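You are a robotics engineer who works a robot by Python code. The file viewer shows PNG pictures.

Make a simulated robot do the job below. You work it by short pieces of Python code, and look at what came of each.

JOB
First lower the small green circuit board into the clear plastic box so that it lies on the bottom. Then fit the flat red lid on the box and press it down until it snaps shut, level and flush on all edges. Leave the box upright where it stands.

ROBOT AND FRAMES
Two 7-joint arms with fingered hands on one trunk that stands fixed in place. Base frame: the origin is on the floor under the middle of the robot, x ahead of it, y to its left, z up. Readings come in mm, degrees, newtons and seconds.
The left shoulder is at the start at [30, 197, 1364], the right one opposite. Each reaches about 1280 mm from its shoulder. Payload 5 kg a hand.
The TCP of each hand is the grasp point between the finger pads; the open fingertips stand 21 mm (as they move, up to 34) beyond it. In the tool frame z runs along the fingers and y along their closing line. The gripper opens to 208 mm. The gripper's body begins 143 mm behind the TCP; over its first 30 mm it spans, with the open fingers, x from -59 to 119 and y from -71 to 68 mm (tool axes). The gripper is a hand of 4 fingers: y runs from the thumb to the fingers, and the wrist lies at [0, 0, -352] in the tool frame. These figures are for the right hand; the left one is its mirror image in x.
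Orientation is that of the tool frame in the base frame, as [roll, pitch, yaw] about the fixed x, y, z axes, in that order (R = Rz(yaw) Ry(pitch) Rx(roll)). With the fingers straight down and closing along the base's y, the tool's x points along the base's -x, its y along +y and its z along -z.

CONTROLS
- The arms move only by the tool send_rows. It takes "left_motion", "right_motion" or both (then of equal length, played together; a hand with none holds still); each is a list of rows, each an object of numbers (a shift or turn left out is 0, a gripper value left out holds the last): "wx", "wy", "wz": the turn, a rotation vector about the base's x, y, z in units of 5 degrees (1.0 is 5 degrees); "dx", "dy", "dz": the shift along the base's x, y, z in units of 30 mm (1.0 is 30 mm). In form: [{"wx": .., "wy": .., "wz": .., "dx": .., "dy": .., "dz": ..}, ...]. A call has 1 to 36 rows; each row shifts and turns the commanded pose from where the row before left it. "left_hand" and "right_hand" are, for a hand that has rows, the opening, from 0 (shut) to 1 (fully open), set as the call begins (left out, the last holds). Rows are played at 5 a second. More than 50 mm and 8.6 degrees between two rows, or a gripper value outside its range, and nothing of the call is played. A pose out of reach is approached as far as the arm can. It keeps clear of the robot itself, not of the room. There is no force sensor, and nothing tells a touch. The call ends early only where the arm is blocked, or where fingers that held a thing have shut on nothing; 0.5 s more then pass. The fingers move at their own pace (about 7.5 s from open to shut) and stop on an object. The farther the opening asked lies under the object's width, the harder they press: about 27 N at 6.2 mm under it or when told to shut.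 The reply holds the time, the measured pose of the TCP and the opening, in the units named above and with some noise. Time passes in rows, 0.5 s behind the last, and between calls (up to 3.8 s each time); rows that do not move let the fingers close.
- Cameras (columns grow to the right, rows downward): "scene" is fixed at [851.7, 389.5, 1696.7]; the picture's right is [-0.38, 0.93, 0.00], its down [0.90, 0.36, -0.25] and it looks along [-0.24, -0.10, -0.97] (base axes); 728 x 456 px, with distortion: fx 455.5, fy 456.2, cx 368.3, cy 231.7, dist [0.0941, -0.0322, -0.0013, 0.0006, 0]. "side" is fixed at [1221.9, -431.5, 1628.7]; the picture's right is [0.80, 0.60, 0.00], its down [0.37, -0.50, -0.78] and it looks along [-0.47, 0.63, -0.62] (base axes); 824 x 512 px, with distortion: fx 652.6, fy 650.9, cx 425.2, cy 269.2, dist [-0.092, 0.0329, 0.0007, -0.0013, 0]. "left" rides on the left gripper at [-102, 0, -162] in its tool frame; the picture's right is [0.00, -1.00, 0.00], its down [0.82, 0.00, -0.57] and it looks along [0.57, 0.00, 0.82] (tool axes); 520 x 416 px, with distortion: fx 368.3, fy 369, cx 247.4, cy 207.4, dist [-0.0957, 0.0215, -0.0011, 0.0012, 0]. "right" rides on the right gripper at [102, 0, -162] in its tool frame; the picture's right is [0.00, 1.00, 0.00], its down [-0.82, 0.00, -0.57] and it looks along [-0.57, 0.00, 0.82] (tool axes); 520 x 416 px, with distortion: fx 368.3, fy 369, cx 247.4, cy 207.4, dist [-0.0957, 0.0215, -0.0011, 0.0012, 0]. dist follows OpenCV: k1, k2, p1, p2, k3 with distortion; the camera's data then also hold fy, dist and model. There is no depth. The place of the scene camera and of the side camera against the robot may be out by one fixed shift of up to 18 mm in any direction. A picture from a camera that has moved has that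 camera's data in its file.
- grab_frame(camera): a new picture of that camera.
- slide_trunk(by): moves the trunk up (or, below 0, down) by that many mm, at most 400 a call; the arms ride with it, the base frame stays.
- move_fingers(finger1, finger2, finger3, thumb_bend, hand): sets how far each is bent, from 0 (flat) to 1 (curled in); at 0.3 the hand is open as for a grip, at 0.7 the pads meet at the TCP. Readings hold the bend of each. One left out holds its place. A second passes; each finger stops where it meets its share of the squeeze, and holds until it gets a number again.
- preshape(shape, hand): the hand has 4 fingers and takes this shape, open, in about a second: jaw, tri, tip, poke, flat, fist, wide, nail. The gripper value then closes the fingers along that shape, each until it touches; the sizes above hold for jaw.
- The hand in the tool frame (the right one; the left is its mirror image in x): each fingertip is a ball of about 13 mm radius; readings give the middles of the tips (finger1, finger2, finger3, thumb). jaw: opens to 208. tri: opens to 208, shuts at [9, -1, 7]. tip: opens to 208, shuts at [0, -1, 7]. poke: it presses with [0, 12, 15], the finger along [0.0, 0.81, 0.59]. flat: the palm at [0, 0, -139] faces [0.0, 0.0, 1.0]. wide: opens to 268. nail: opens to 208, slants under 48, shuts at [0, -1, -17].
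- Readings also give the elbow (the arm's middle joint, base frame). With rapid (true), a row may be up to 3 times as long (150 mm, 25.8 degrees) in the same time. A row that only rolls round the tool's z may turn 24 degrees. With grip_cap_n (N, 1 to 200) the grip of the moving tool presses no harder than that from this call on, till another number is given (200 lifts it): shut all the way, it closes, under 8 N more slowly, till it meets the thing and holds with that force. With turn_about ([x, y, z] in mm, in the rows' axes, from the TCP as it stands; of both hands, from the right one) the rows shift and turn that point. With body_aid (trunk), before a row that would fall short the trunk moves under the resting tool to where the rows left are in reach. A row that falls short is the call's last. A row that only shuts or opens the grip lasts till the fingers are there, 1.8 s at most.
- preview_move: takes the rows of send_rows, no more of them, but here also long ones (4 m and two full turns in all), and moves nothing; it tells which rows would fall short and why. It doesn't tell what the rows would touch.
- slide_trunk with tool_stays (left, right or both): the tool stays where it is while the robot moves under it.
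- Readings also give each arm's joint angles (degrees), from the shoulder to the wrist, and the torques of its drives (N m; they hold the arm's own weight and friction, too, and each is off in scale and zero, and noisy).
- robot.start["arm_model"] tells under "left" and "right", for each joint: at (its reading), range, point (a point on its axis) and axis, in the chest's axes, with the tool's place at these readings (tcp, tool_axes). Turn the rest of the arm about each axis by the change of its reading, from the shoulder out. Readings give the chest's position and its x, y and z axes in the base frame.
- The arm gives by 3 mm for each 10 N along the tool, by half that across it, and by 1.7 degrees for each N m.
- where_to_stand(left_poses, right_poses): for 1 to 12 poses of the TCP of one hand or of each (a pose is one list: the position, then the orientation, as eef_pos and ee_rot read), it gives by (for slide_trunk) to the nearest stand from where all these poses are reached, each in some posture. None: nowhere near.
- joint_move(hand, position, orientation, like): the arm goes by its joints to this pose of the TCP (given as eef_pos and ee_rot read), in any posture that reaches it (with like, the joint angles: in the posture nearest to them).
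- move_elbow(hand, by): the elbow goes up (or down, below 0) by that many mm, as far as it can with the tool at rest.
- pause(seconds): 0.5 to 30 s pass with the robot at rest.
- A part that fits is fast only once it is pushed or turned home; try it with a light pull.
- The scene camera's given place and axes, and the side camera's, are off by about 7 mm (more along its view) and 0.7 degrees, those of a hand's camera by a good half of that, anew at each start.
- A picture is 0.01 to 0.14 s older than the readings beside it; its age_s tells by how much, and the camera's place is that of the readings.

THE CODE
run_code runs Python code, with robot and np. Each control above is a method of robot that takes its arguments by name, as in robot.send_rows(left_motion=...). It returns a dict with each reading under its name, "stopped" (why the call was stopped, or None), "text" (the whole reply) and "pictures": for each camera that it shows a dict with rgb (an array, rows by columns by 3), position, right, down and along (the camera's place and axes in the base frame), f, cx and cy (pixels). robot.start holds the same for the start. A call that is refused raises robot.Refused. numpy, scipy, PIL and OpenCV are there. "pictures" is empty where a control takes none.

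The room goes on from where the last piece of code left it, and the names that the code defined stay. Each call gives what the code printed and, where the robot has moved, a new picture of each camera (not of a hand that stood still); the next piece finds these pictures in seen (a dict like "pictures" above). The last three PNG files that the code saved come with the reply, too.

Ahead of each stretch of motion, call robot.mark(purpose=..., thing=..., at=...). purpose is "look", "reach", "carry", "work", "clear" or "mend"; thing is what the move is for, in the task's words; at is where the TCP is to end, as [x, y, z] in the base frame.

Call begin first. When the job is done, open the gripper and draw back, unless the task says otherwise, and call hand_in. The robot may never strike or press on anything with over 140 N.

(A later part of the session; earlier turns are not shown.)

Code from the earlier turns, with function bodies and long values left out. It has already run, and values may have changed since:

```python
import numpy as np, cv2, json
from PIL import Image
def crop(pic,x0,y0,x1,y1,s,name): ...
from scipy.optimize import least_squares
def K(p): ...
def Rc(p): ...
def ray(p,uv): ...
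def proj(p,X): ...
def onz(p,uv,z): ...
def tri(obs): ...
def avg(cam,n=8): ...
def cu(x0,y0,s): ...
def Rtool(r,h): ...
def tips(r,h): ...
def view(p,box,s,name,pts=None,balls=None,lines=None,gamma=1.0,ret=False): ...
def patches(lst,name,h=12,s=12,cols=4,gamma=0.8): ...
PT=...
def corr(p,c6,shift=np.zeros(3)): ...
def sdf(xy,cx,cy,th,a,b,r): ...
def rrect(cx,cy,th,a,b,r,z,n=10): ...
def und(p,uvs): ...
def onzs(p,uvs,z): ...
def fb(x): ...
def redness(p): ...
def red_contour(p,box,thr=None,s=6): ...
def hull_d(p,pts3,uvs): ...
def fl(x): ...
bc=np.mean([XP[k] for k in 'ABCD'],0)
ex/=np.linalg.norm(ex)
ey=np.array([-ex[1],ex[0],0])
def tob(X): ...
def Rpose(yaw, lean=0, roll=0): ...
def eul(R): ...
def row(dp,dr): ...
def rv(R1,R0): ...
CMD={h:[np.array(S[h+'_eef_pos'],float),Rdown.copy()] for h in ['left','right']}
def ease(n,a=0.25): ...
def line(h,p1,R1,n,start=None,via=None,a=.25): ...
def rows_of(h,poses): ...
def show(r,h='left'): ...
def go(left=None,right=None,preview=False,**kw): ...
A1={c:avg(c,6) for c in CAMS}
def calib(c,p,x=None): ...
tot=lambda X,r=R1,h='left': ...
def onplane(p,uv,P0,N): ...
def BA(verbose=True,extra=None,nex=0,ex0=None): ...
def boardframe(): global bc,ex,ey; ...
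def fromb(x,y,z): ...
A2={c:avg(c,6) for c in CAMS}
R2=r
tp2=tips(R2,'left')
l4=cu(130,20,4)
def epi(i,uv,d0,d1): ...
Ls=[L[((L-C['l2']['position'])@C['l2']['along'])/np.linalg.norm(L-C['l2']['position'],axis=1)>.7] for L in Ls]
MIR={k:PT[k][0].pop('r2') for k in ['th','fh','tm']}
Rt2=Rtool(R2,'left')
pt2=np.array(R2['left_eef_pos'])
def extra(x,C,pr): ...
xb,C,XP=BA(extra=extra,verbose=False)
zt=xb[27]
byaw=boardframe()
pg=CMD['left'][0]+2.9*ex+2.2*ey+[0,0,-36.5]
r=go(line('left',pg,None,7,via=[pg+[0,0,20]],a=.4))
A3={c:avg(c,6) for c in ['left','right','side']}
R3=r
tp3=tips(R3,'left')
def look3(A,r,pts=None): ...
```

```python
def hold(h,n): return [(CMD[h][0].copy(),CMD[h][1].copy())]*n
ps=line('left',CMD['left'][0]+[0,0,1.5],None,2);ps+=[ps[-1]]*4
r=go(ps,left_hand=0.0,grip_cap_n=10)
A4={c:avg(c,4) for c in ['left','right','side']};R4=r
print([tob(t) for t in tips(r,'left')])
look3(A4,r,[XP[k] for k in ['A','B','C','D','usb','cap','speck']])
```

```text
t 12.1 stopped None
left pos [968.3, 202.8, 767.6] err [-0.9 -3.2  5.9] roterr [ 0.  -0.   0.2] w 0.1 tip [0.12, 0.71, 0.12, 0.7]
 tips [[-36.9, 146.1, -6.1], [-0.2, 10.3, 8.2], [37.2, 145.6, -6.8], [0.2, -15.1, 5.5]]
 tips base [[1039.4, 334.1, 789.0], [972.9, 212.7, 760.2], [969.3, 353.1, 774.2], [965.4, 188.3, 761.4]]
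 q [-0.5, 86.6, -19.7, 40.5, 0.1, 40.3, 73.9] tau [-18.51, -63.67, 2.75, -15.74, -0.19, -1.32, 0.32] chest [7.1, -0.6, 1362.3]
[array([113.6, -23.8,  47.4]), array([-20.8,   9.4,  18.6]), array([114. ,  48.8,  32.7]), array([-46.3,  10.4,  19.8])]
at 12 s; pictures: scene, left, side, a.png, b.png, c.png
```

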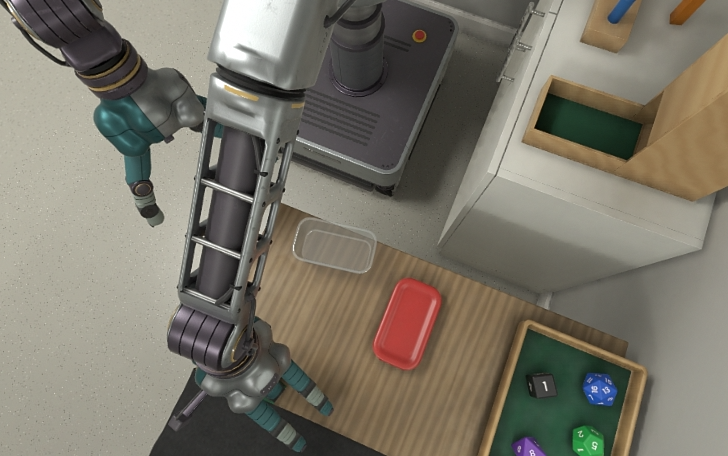

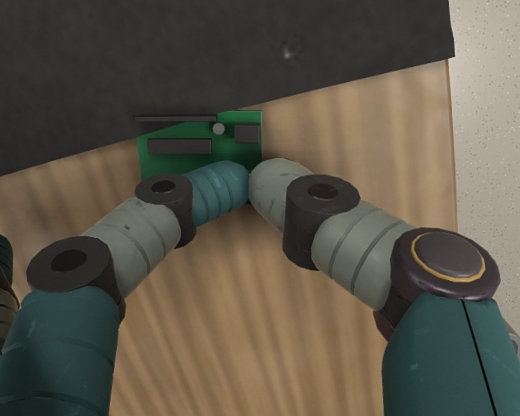

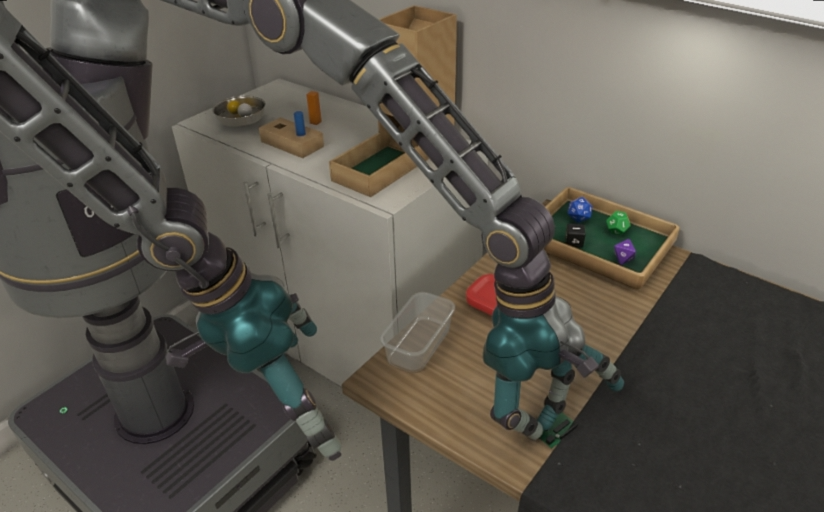

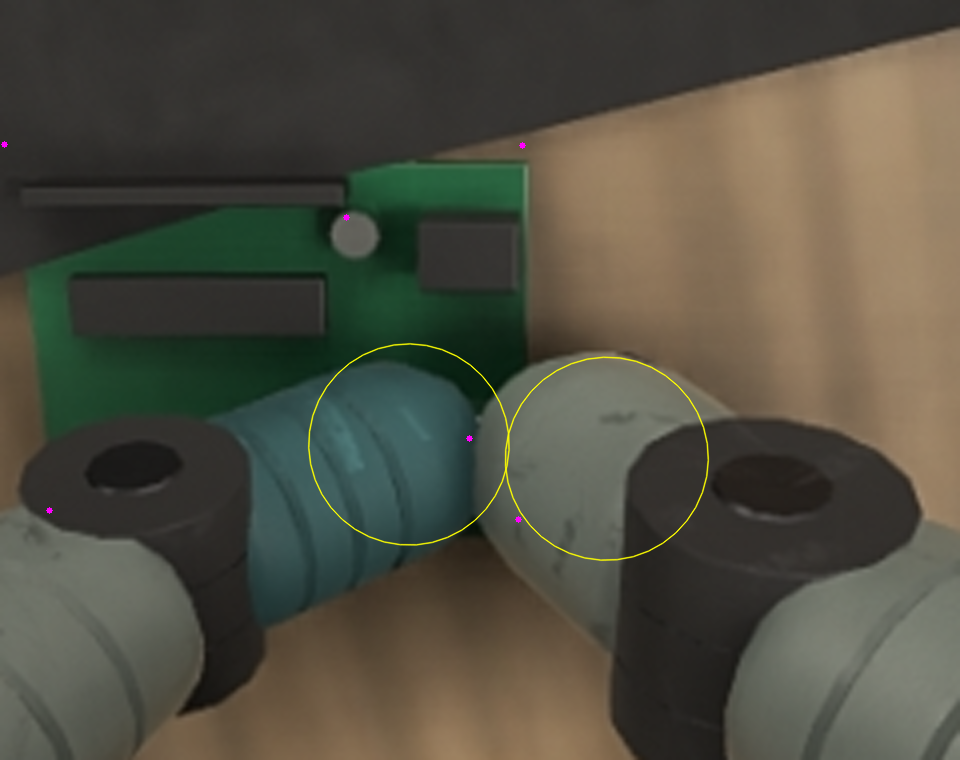

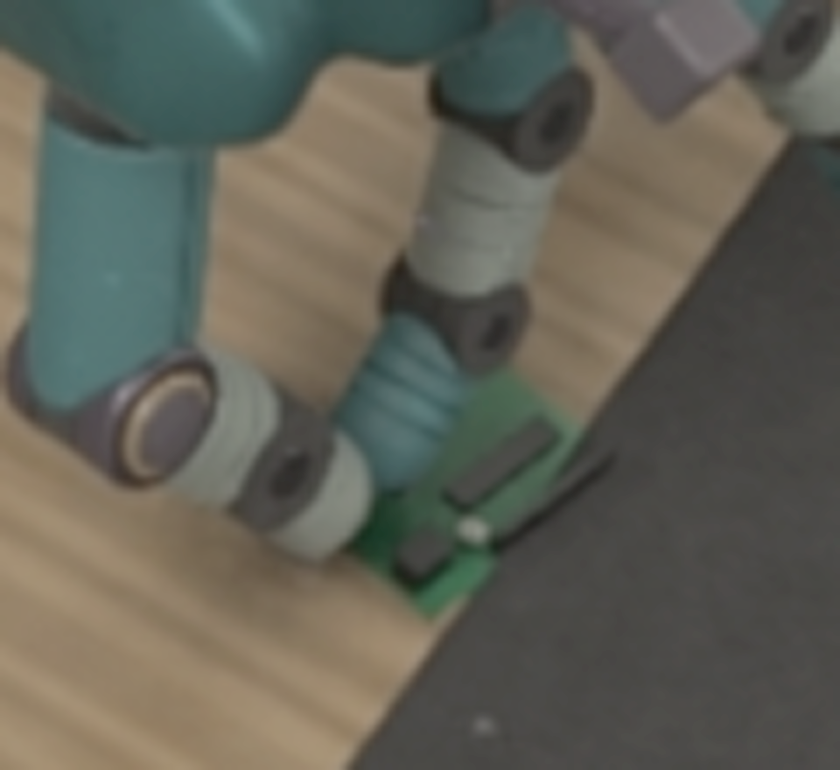

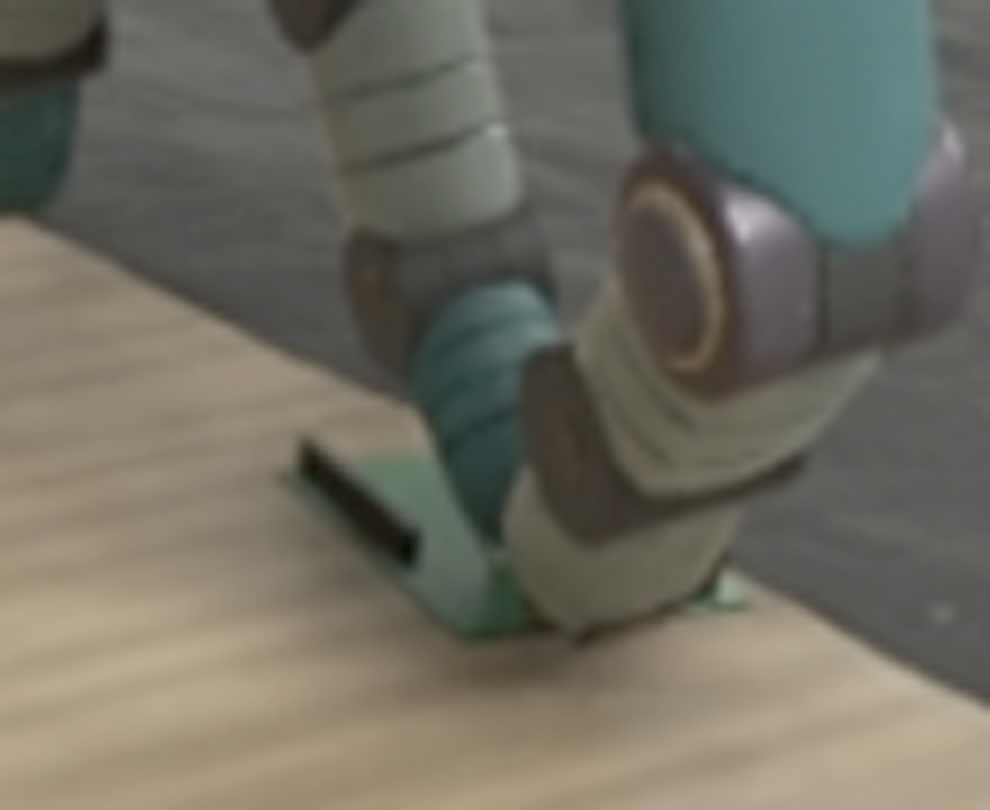

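```python
from scipy import ndimage as ndi
def track(p0,p1,uv,h=4,init=(0,0)):
    a=p0['rgb'].astype(float).mean(2);b=p1['rgb'].astype(float).mean(2)
    yy,xx=np.mgrid[-h:h+1,-h:h+1]
    T=ndi.map_coordinates(a,[yy+uv[1],xx+uv[0]],order=3);T=(T-T.mean())/T.std()
    bf=ndi.spline_filter(b)
    def f(d):
        I=ndi.map_coordinates(bf,[yy+uv[1]+d[1],xx+uv[0]+d[0]],order=3,prefilter=False);return ((I-I.mean())/I.std()-T).ravel()
    best=min(((np.sum(f((i+init[0],j+init[1]))**2),i+init[0],j+init[1]) for i in range(-4,5) for j in range(-4,5)))
    return least_squares(f,best[1:]).x
with np.printoptions(precision=2):
  for c in ['left','side','right']:
    cc=calib(c,A3[c])
    for n,X in [('speck',XP['speck']),('cap',XP['cap']),('chipend',fromb(27,-8,5.9)),('hBend',fromb(30,23.5,7)),('hBstart',fromb(-10,23.5,7)),('jack',fromb(-27,-19,10)),('D',XP['D']),('clothcorner',[1003,93,742])]:
        print(c,n,track(A3[c],A4[c],proj(cc,X)[0],h=7 if c=='left' else 4))
print(tot(A3['left']['position'],R3),tot(A4['left']['position'],R4),A3['left']['position'],A4['left']['position'])
im=np.hstack([view(A['right'],(115,255,180,300),8,'',gamma=.8,ret=True)[::-1,::-1] for A in (A3,A4)]);Image.fromarray(im).save('a.png')
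im=np.hstack([view(A['side'],(520,400,585,455),8,'',gamma=.6,ret=True) for A in (A3,A4)]);Image.fromarray(im).save('b.png')
view(A4['left'],(225,150,285,215),14,'c.png',gamma=.55)
```

```text
left speck [-0.29 -0.42]
left cap [1.93 0.96]
left chipend [3.25 1.42]
left hBend [ -2.5  -20.16]
left hBstart [0.01 4.36]
left jack [4.02 0.75]
left D [ 2.28 -1.92]
left clothcorner [-0.54  0.02]
side speck [0.12 0.02]
side cap [-0.67  0.21]
side chipend [-0.08  0.27]
side hBend [0.92 3.64]
side hBstart [-2.36 -2.43]
side jack [-0.69  0.33]
side D [-0.13  0.75]
side clothcorner [0.03 0.03]
right speck [ 0.15 -0.19]
right cap [4.7 3.2]
right chipend [-0.24  6.67]
right hBend [ 0.62 -0.62]
right hBstart [ 0.53 -0.23]
right jack [4.77 3.18]
right D [-3.08 -2.06]
right clothcorner [ 0.37 -0.14]
[-103.7   -1.  -161.4] [-102.1    2.3 -162.5] [1031.6  178.7  946.3] [1030.2  178.8  947.7]
at 12 s; pictures: a.png, b.png, c.png
```

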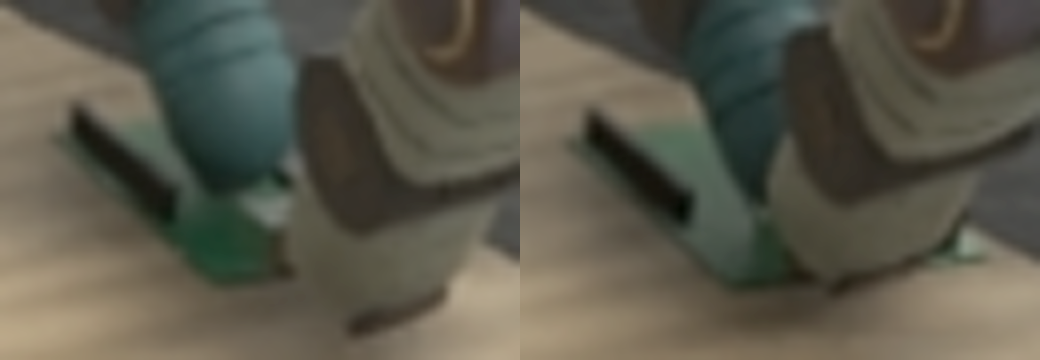

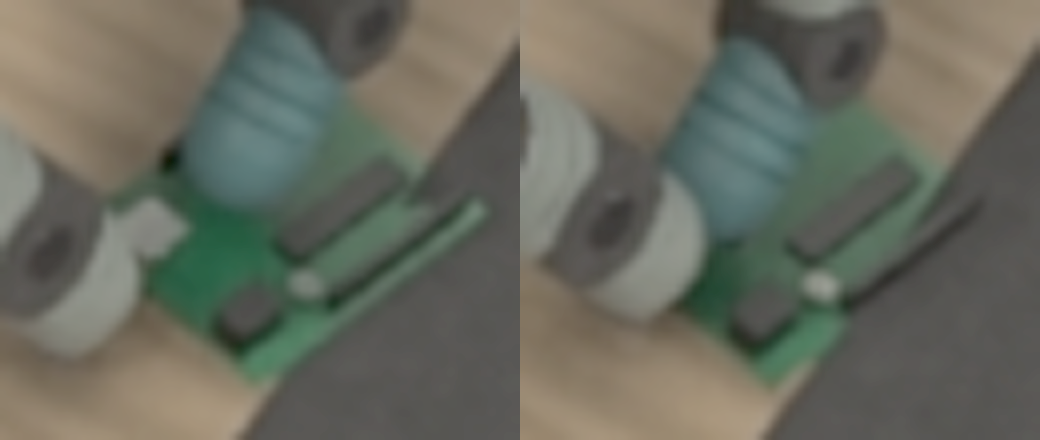

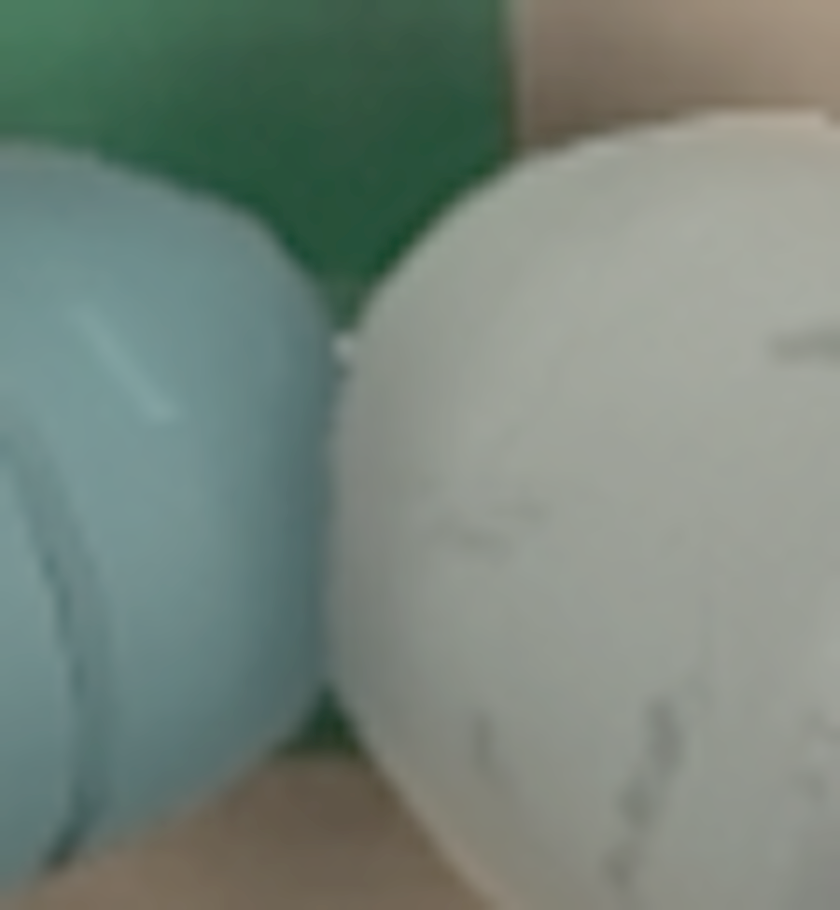

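```python
cd=calib('side',A2['side']);cr=C['r2']
with np.printoptions(precision=2):
  for n,X in [('tm',XP['tm']),('camera',pt2+Rt2@[-105,0,-170]),('palm',pt2+Rt2@[-20,-70,-160]),('wrist',pt2+Rt2@[-25,-30,-260])]:
    u=proj(cd,X)[0];i3=proj(cd,X+[-1.4,3.4,-33])[0]-u
    d3=track(A2['side'],A3['side'],u,h=8,init=np.round(i3));d4=track(A3['side'],A4['side'],u+d3,h=8)
    J=np.array([proj(cd,X+e)[0]-u for e in np.eye(3)]).T
    print(n,'side',d3-i3,d4,J[:,2])
  Y=XP['tm']-2*((XP['tm']-pt2)@Rt2[:,0])*Rt2[:,0]
  u=proj(cr,Y)[0];i3=proj(cr,Y+[-1.4,3.4,-33])[0]-u
  print('right',track(A2['right'],A3['right'],u,h=10,init=np.round(i3))-i3,track(A2['right'],A3['right'],(100,266),h=10),proj(cr,Y+[0,0,1])[0]-u)
# nail corner of the thumb as seen by the right camera, on the table plane
r9=lambda X,Y:cu(95,245,9)(989-X,809-Y)
for nm,u in [('A3 nail corner',r9(618,692)),('A3 far corner',r9(728,648)),('A4 nail corner',r9(572,645)),('A3 finger nail',r9(462,530))]:
    print(nm,[tob(onz(cr,u,zt+z)) for z in (0,2,4)])
im=np.hstack([view(A['right'],(105,262,170,327),8,'',gamma=.6,ret=True)[::-1,::-1] for A in (A2,A3)]);Image.fromarray(im).save('a.png')
view(A1['side'],(280,385,355,470),11,'b.png',gamma=.7)
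view(A1['scene'],(120,110,295,240),6,'c.png',gamma=.7)
```

```text
tm side [-0.52  0.38] [ 4.31 -2.11] [ 0.06 -0.44]
camera side [-0.73  0.37] [-0.36 -0.42] [ 0.12 -0.52]
palm side [-0.89 -0.2 ] [-0.32  0.5 ] [ 0.06 -0.5 ]
wrist side [-0.39  0.15] [-1.9  -0.13] [ 0.07 -0.57]
right [ 0.57 -1.85] [-0.24 -0.2 ] [-0.16  0.92]
A3 nail corner [array([-58.3,  12. ,   0. ]), array([-61.8,  14.4,   2. ]), array([-65.4,  16.8,   4. ])]
A3 far corner [array([-48.6, -13.4,   0. ]), array([-52.2, -10.8,   2. ]), array([-55.9,  -8.1,   4. ])]
A4 nail corner [array([-41.5,  10.6,   0. ]), array([-45.2,  13.1,   2. ]), array([-48.9,  15.5,   4. ])]
A3 finger nail [array([3.6, 6.5, 0. ]), array([-0.5,  8.9,  2. ]), array([-4.6, 11.4,  4. ])]
at 12 s; pictures: a.png, b.png, c.png
```

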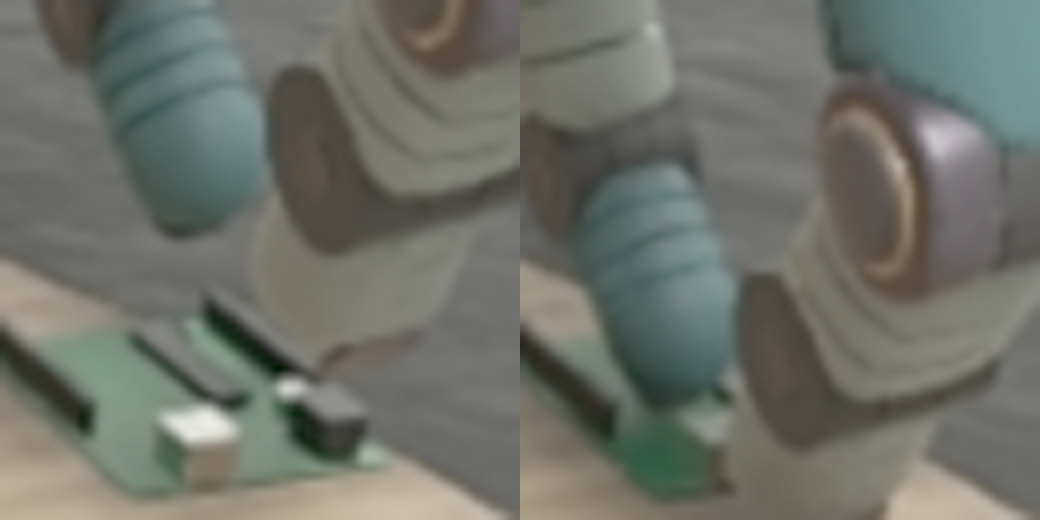

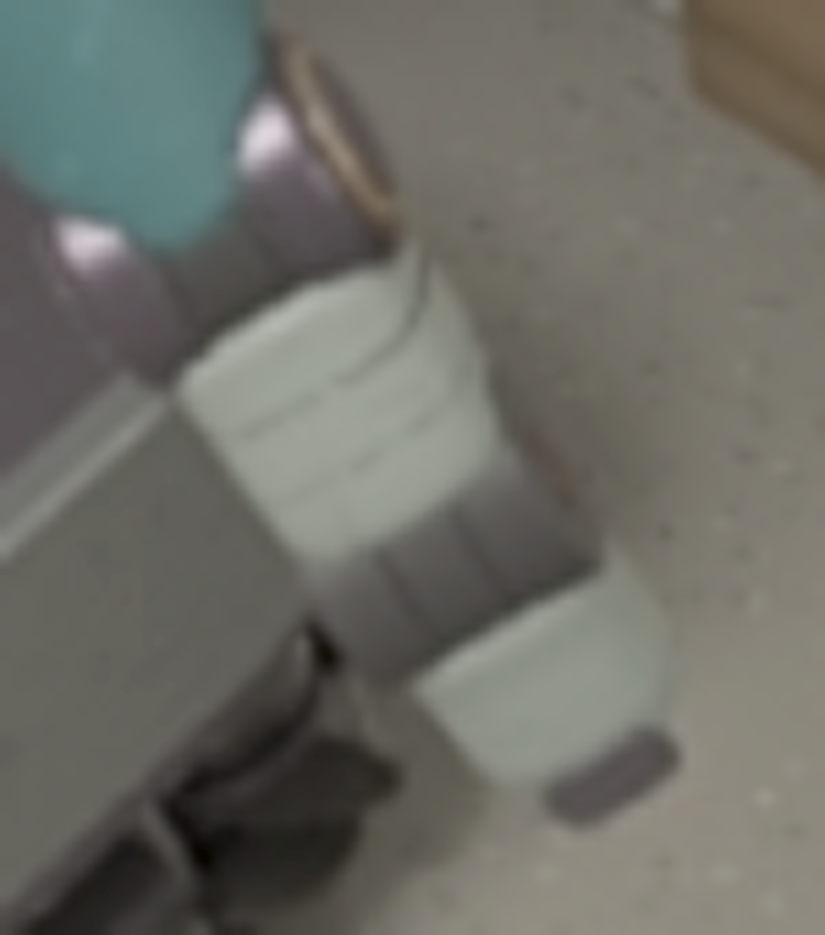

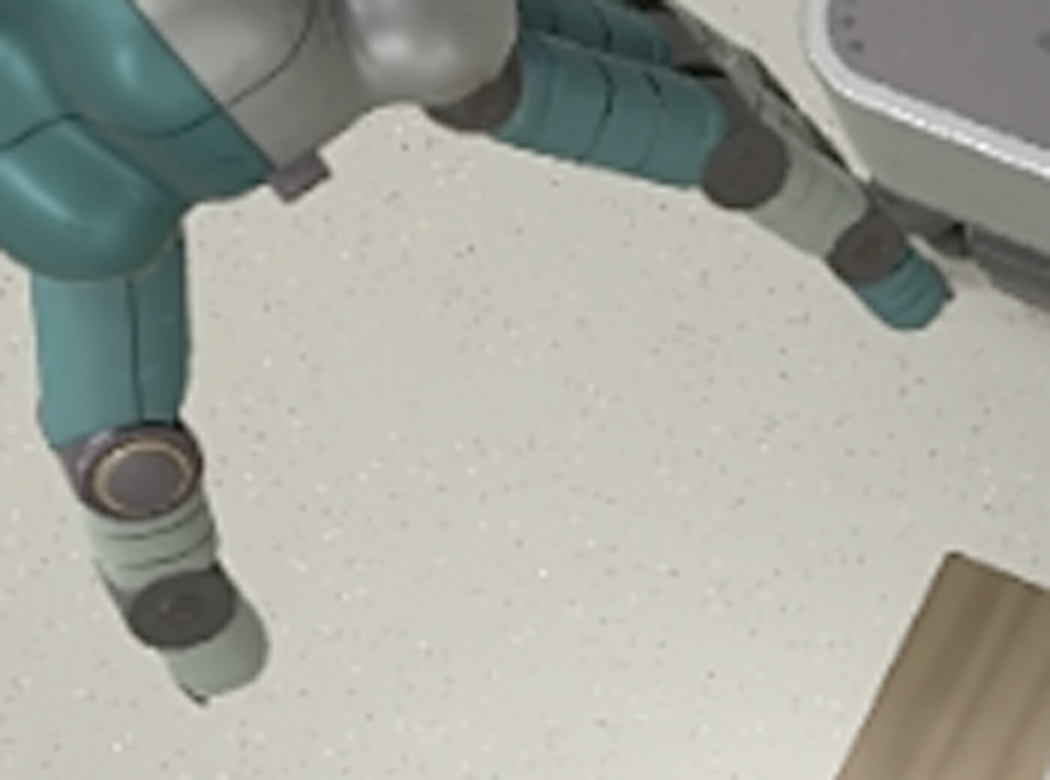

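```python
robot.mark(purpose='carry',thing='small green circuit board',at=[float(v) for v in CMD['left'][0]+[0,0,13]])
r=go(line('left',CMD['left'][0]+[0,0,10],None,3))
A5={c:avg(c,4) for c in ['left','right','side']};R5=r
print([tob(t) for t in tips(r,'left')])
look3(A5,r,[XP[k] for k in ['A','B','C','D','usb','cap','speck']])
```

```text
t 13.3 stopped None
left pos [968.9, 205.0, 776.8] err [-0.3 -1.   5.1] roterr [ 0.  -0.   0.2] w 0.1 tip [0.15, 0.71, 0.16, 0.7]
 tips [[-37.7, 140.9, -1.9], [0.0, 9.2, 7.6], [36.7, 139.9, -1.6], [0.3, -14.1, 4.5]]
 tips base [[1040.3, 331.0, 793.9], [972.9, 213.8, 769.9], [970.0, 349.6, 778.1], [965.9, 191.5, 771.6]]
 q [-0.9, 85.4, -19.7, 42.0, 0.1, 40.0, 73.9] tau [-18.33, -66.57, 2.44, -17.07, -0.34, -1.47, 0.29] chest [6.9, -0.9, 1362.5]
[array([110.9, -25.5,  52.4]), array([-19.7,   9.7,  28.3]), array([110.9,  47.2,  36.6]), array([-43.1,  10.7,  30.1])]
at 13 s; pictures: scene, left, side, a.png, b.png, c.png
```

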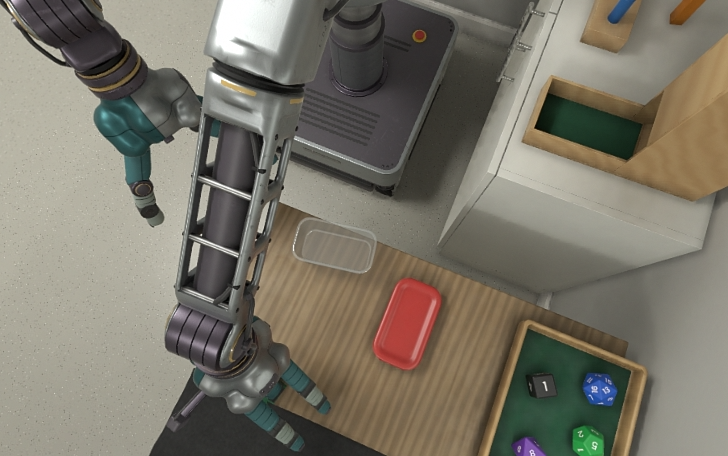

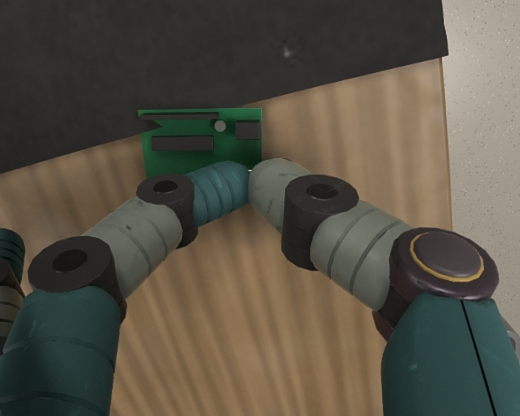

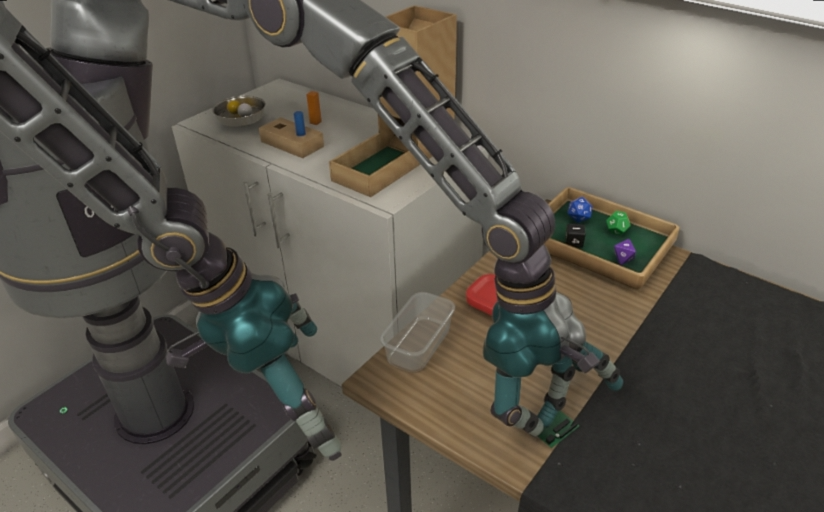

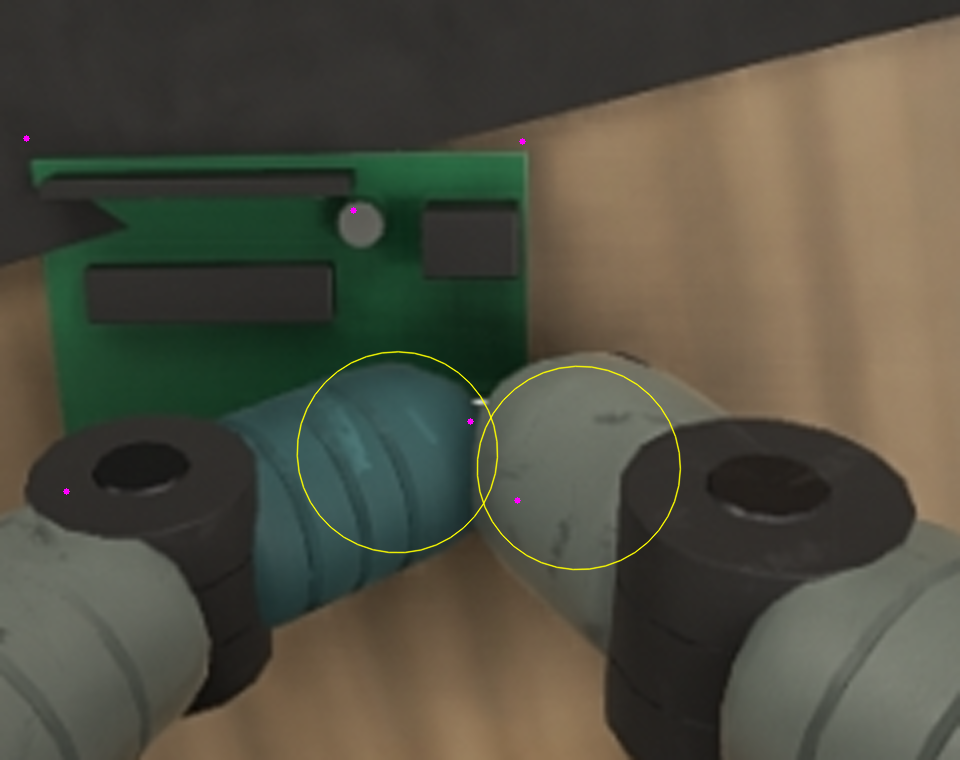

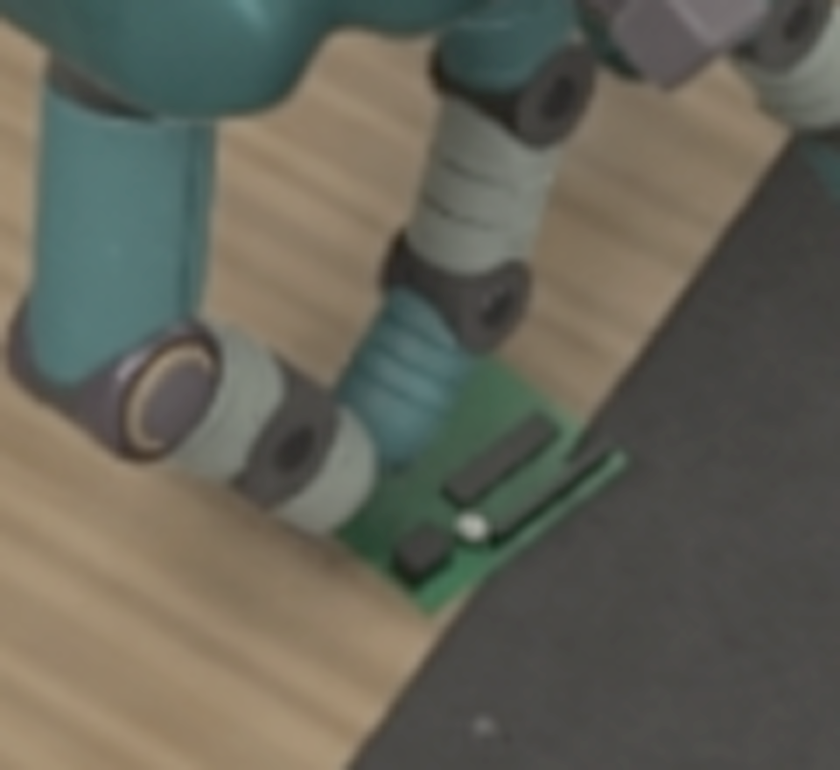

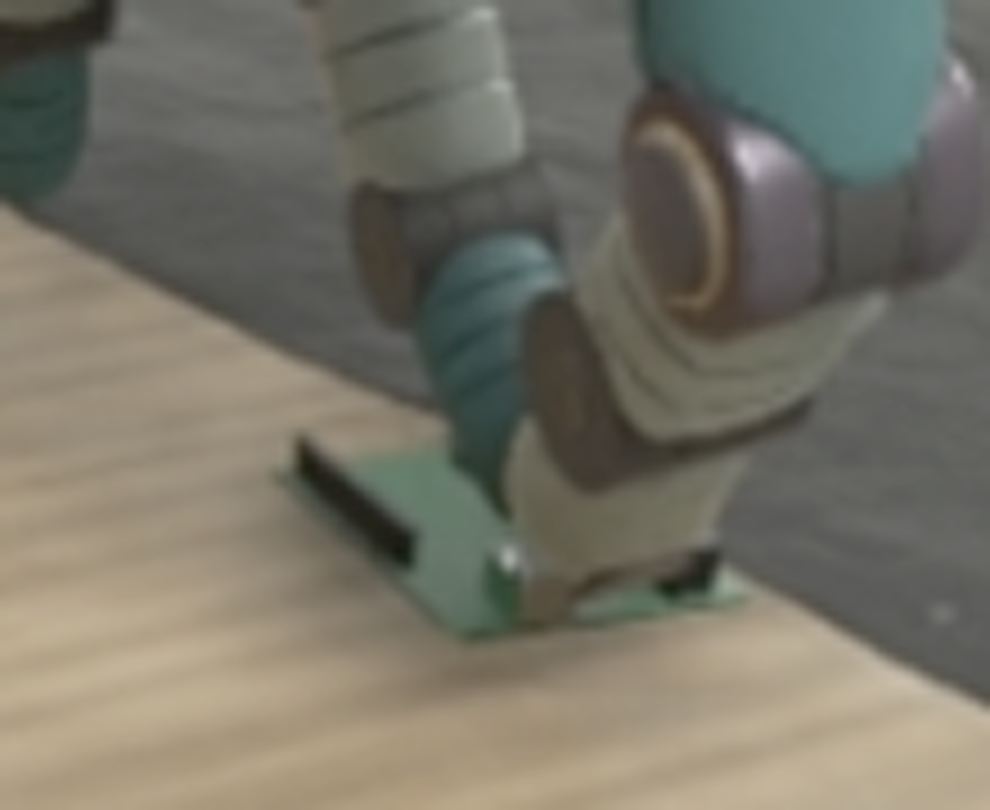

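```python
Rg=Rpose(byaw-90,10,2)
robot.mark(purpose='mend',thing='small green circuit board',at=[969.,205.,800.])
r=go(line('left',CMD['left'][0]+[0,0,22],Rg,4),left_hand=0.3)
r=robot.preshape(shape='nail',hand='left');show(r)
r=go(hold('left',1),left_hand=0.30)
A6={c:avg(c,4) for c in ['left','right','side']};R6=r
```

```text
t 14.6 stopped None
left pos [969.4, 204.5, 798.7] err [ 0.2 -1.5  5. ] roterr [ 0.   0.2 -0.1] w 61.3 tip [0.0, 0.58, 0.0, 0.58]
 tips [[-37.2, 163.2, -19.7], [0.1, 44.3, 9.0], [37.0, 164.2, -18.9], [-0.3, -47.1, 5.9]]
 tips base [[1043.4, 352.6, 830.0], [982.3, 247.2, 791.3], [973.3, 372.9, 816.7], [958.6, 158.9, 791.3]]
 q [-0.6, 85.6, -19.6, 37.6, 0.3, 46.6, 73.7] tau [-19.96, -67.38, 2.69, -15.04, -0.09, -1.39, 0.4] chest [6.6, -1.0, 1362.5]
t 15.5 stopped None
left pos [968.7, 204.1, 797.9] err [-0.5 -1.9  4.2] roterr [-0.   0.4 -0.2] w 197.2 nail [0.0, 0.3, 0.0, 0.32]
 tips [[-37.2, 163.2, -19.7], [-0.1, 116.2, 9.8], [36.8, 162.0, -16.7], [0.0, -116.0, 6.8]]
 tips base [[1043.2, 352.1, 828.9], [1000.7, 316.1, 792.1], [973.0, 370.3, 813.5], [939.7, 92.1, 787.4]]
 q [-0.6, 85.7, -19.5, 37.4, 0.3, 46.8, 73.7] tau [-17.99, -68.18, 1.47, -15.88, -0.23, -1.22, 0.33] chest [6.8, -0.9, 1362.5]
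t 19.4 stopped None
left pos [968.5, 203.9, 798.8] err [-0.7 -2.1  5.1] roterr [-0.   0.3 -0.2] w 62.9 nail [0.0, 0.6, 0.0, 0.51]
 tips [[-36.2, 164.1, -18.9], [-0.2, 43.5, -0.9], [37.5, 164.7, -18.7], [0.8, -45.1, -4.0]]
 tips base [[1042.3, 353.0, 828.9], [979.8, 245.8, 801.1], [972.5, 372.9, 816.3], [955.3, 160.6, 801.1]]
 q [-0.7, 85.4, -19.5, 38.1, 0.3, 46.3, 73.7] tau [-18.81, -67.24, -0.08, -17.39, -0.31, -1.27, 0.39] chest [6.7, -0.9, 1362.5]
at 19 s; pictures: scene, left, side
```

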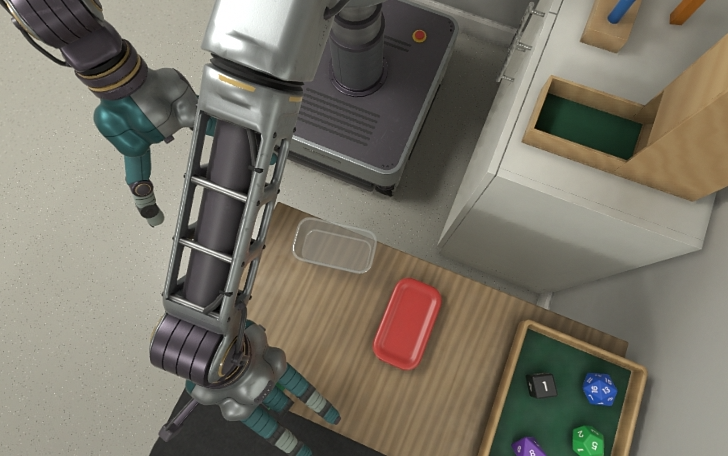

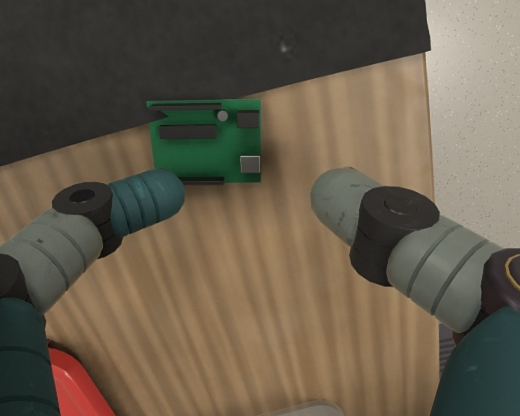

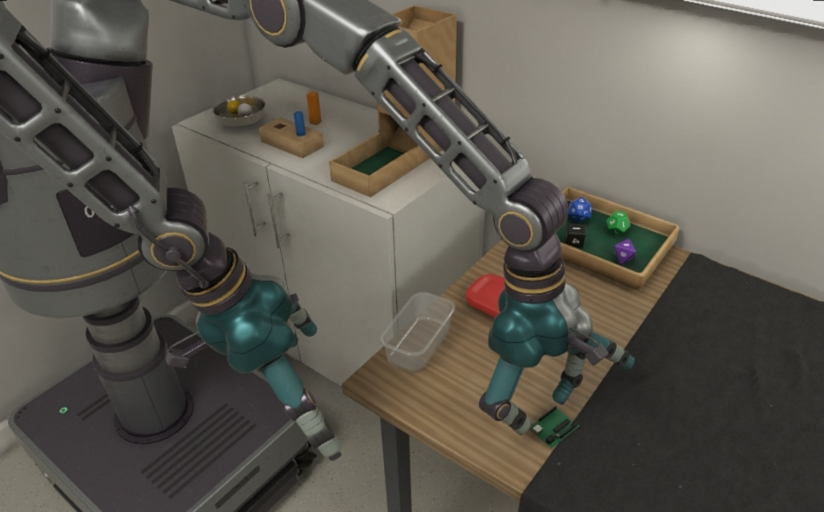

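```python
Rg=Rpose(byaw-90,10,3)
robot.mark(purpose='mend',thing='small green circuit board',at=[969.,204.,742.])
r=go(line('left',CMD['left'][0]+[0,0,-28],Rg,7),left_hand=0.125)
A7={c:avg(c,6) for c in ['left','right','side']};R7=r
print([tob(t) for t in tips(r,'left')])
view(calib('left',A7['left']),(0,60,520,360),2,'a.png',balls=tips(r,'left'),gamma=.7)
view(calib('side',A7['side']),(480,350,600,460),8,'b.png',gamma=.7)
im=view(calib('right',A7['right']),(70,250,200,370),8,'',gamma=.7,ret=True);Image.fromarray(im[::-1,::-1]).save('c.png')
```

```text
t 21.1 stopped None
left pos [967.9, 206.4, 768.7] err [-1.3  0.4  3. ] roterr [-0.1  0.2 -0.2] w 26.5 nail [0.0, 0.71, 0.0, 0.55]
 tips [[-36.2, 164.1, -18.9], [0.3, 25.0, -15.9], [36.8, 165.2, -19.3], [0.3, -29.3, -17.9]]
 tips base [[1041.4, 355.1, 801.6], [971.3, 230.5, 785.5], [972.3, 375.4, 789.7], [956.9, 178.2, 784.8]]
 q [0.0, 88.8, -20.1, 34.6, 0.0, 46.1, 74.3] tau [-19.26, -67.7, 2.06, -16.62, -0.58, -1.16, 0.34] chest [6.8, -0.9, 1362.5]
[array([134.4, -20.3,  60.1]), array([-3.9, 15.6, 44. ]), array([136.3,  51.7,  48.1]), array([-58.3,  16.1,  43.3])]
at 21 s; pictures: scene, left, side, a.png, b.png, c.png
```

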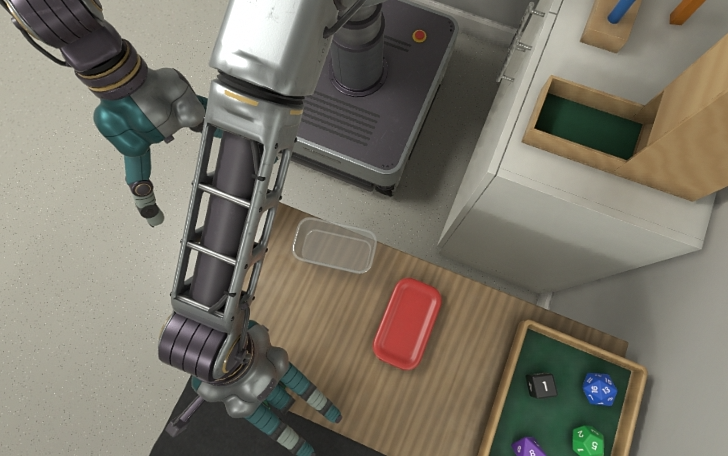

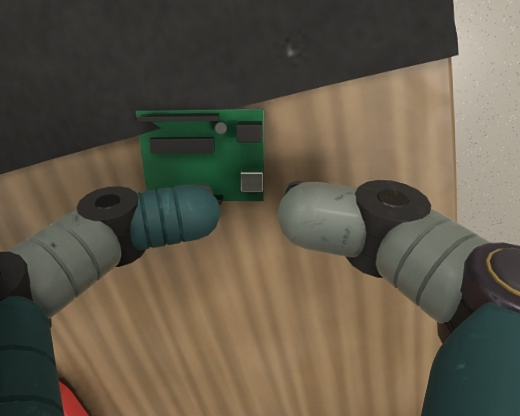

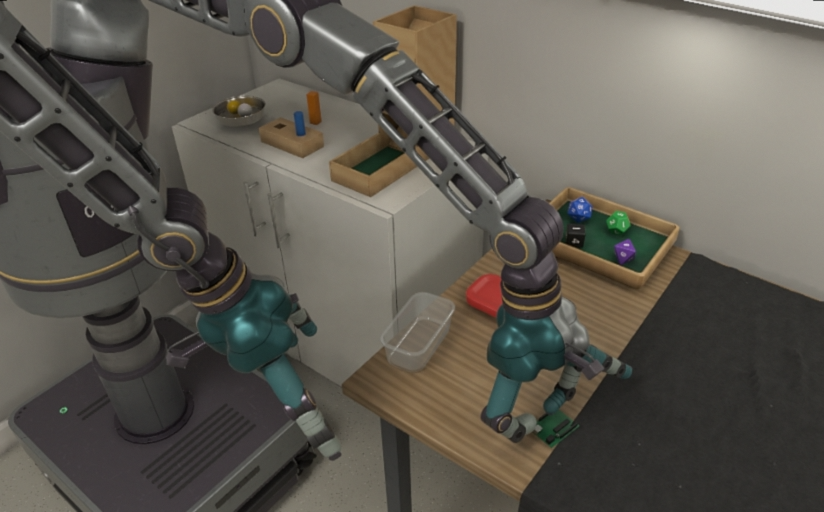

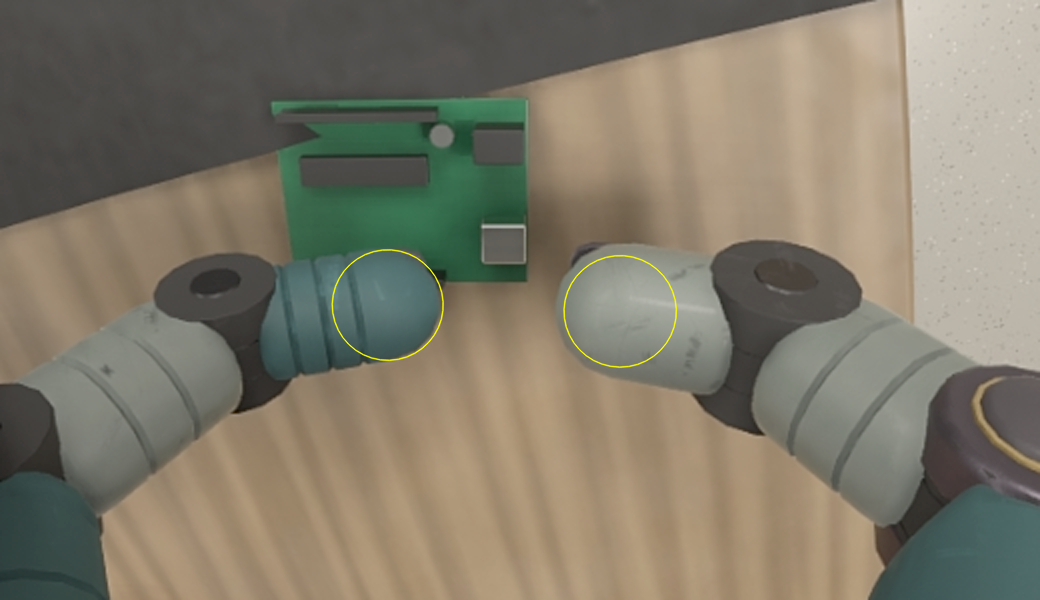

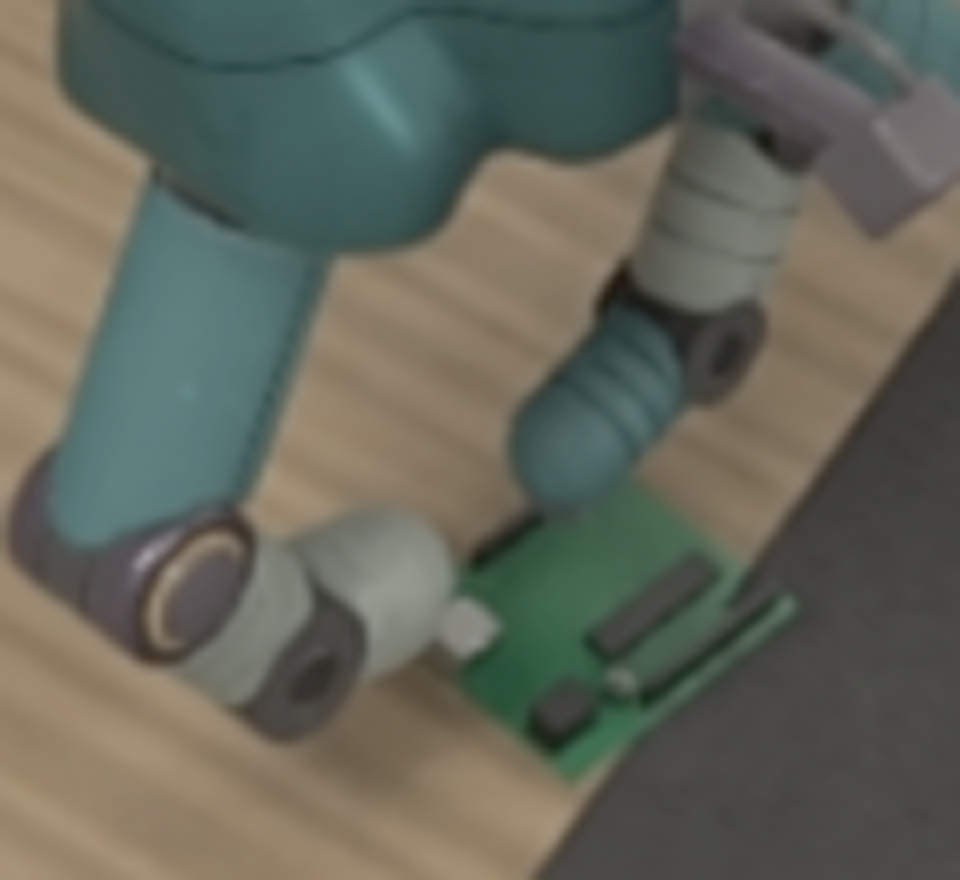

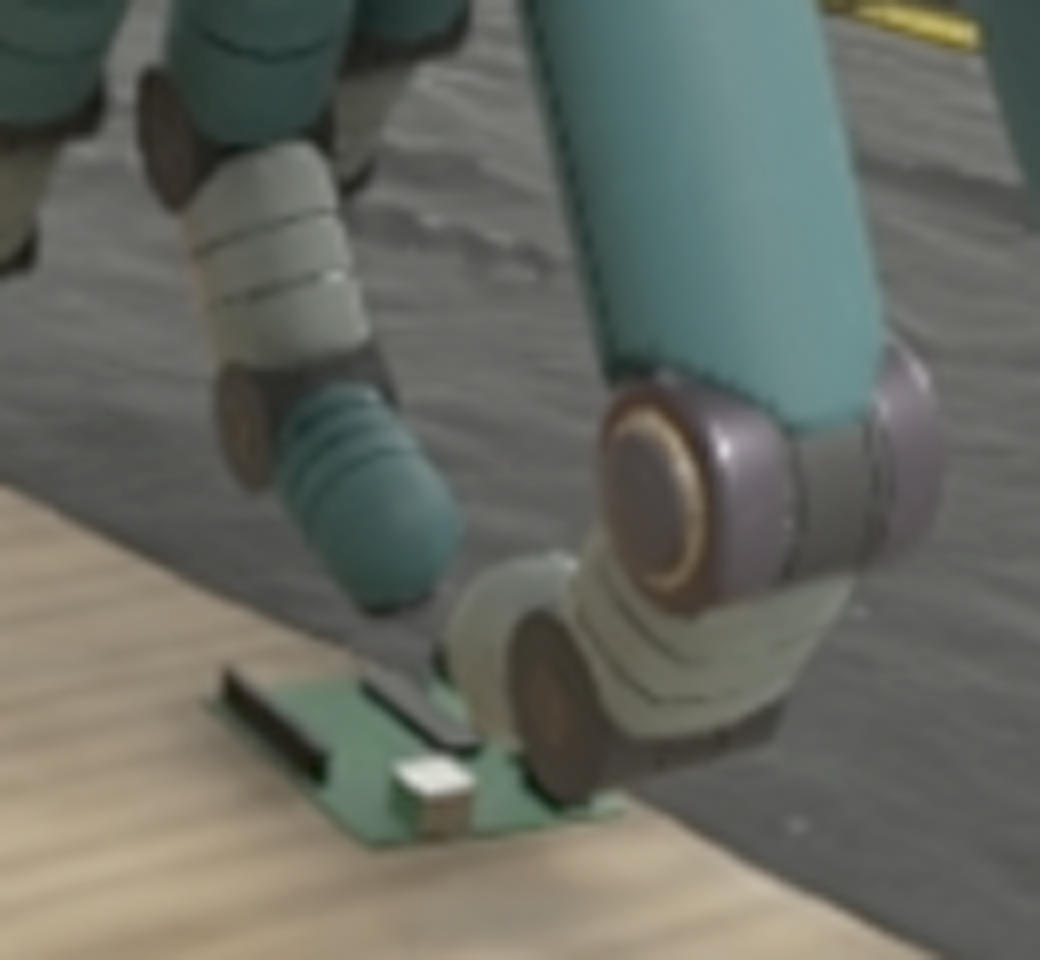

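```python
# fixed mount of the left camera in the tool frame, from the joint fit
Mpos=Rt2.T@(C['l2']['position']-pt2);MR=Rc(C['l2'])@Rt2
def camtool(p):
    q=dict(p);q['position']=Mpos.copy();q['right'],q['down'],q['along']=MR;return q
ct=camtool(A7['left'])
hub=lambda uv,x:onplane(ct,uv,np.array([x,0,0.]),np.array([1.,0,0]))[1:]
l2b=cu(0,60,2)
G={'tip25':dict(fb=(25.5,8.3),tb=(-27.5,5.3),fh=hub(l4(15,668),-13.1),th=hub(l4(882,690),-16.7),fm=hub((38,264),-14.8),tm=hub((476,259),-18.7)),
'tip0':dict(fb=(10,8.3),tb=(-14.5,5.3),fh=hub((165,186.5),-13.1),th=hub((321.7,191),-16.7),fm=hub((69,260),-14.8),tm=hub((447,256),-18.7)),
'nail26':dict(fb=(25,-16),tb=(-29,-18),fh=hub(l2b(214,283),-13.1),th=hub(l2b(786,275),-16.7),fm=hub((-18,274),-14.8),tm=hub((533,268),-18.7))}
for k,g in G.items():print(k,g,[np.linalg.norm(np.subtract(g[a],g[b])).round(1) for a,b in(('fb','fh'),('fh','fm'),('tb','th'),('th','tm'))])
def outline(g,dw):
    P=[]
    for s,pts,rad in((1,[g['fb'],g['fh'],g['fm'],(45,-139)],[12.7,13.3,14.5,15]),(-1,[g['tb'],g['th'],g['tm'],(-45,-150)],[15.3,16,17.5,18])):
        pts=np.array(pts,float);pts[:3,0]+=s*dw/2*np.array([1,1,.7])
        for i in range(3):
            for t in np.linspace(0,1,14):
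                c=pts[i]*(1-t)+pts[i+1]*t;r_=rad[i]*(1-t)+rad[i+1]*t;a=np.linspace(0,2*np.pi,36)
                P.append(np.c_[c[0]+r_*np.cos(a),-(c[1]+r_*np.sin(a))])
    return np.vstack(P)
def best(g,dw,roll,board):
    c,s=np.cos(np.radians(roll)),np.sin(np.radians(roll));Rm_=np.array([[c,s],[-s,c]])
    P=outline(g,dw)@Rm_;B=np.array(board)@Rm_;Q=np.vstack([P,B])
    for h in np.arange(-Q[:,1].min(),120,.5):
        z=Q[:,1]+h;m=z<57;hw=68.8+8*z[m]/57
        lo=np.max(-hw-Q[m,0]);hi=np.min(hw-Q[m,0])
        if hi-lo>=2:return (B[:,1]+h).round(1),round(lo,1),round(hi,1)
for roll in [10,0,-10,-20,-30,-40]:
    print(roll,'nail',best(G['nail26'],-12,roll,[(-6,2),(63,2)]),' tip',best(G['tip25'],-9,roll,[(-6,-23),(63,-23)]))
```

```text
tip25 {'fb': (25.5, 8.3), 'tb': (-27.5, 5.3), 'fh': array([ 51.2, -16.8]), 'th': array([-43.3, -25.9]), 'fm': array([ 70.6, -68.9]), 'tm': array([-75.6, -69.6])} [np.float64(35.9), np.float64(55.7), np.float64(35.0), np.float64(54.3)]
tip0 {'fb': (10, 8.3), 'tb': (-14.5, 5.3), 'fh': array([ 36.9, -16.5]), 'th': array([-31.3, -25.2]), 'fm': array([ 60.5, -66.7]), 'tm': array([-66.2, -68. ])} [np.float64(36.6), np.float64(55.4), np.float64(34.9), np.float64(55.2)]
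nail26 {'fb': (25, -16), 'tb': (-29, -18), 'fh': array([ 59.7, -28.6]), 'th': array([-60.5, -29.7]), 'fm': array([ 87.8, -74.3]), 'tm': array([-93.3, -74.2])} [np.float64(36.9), np.float64(53.7), np.float64(33.6), np.float64(55.3)]
10 nail (array([33.5, 45.5]), np.float64(10.7), np.float64(13.5))  tip (array([ 3.3, 15.3]), np.float64(2.8), np.float64(4.9))
0 nail (array([25.5, 25.5]), np.float64(0.5), np.float64(4.4))  tip (array([0., 0.]), np.float64(-11.5), np.float64(5.8))
-10 nail (array([28.5, 16.5]), np.float64(-15.0), np.float64(-11.8))  tip (array([12.,  0.]), np.float64(-29.3), np.float64(2.4))
-20 nail (array([33.6, 10. ]), np.float64(-34.7), np.float64(-31.4))  tip (array([23.6,  0. ]), np.float64(-36.4), np.float64(-3.6))
-30 nail (array([38.5,  4. ]), np.float64(-50.1), np.float64(-47.5))  tip (array([34.5,  0. ]), np.float64(-39.0), np.float64(-12.8))
-40 nail (array([44.4,  0. ]), np.float64(-60.3), np.float64(-52.2))  tip (array([44.4,  0. ]), np.float64(-47.4), np.float64(-28.5))
at 21 s; pictures: none, as the robot has not moved
```

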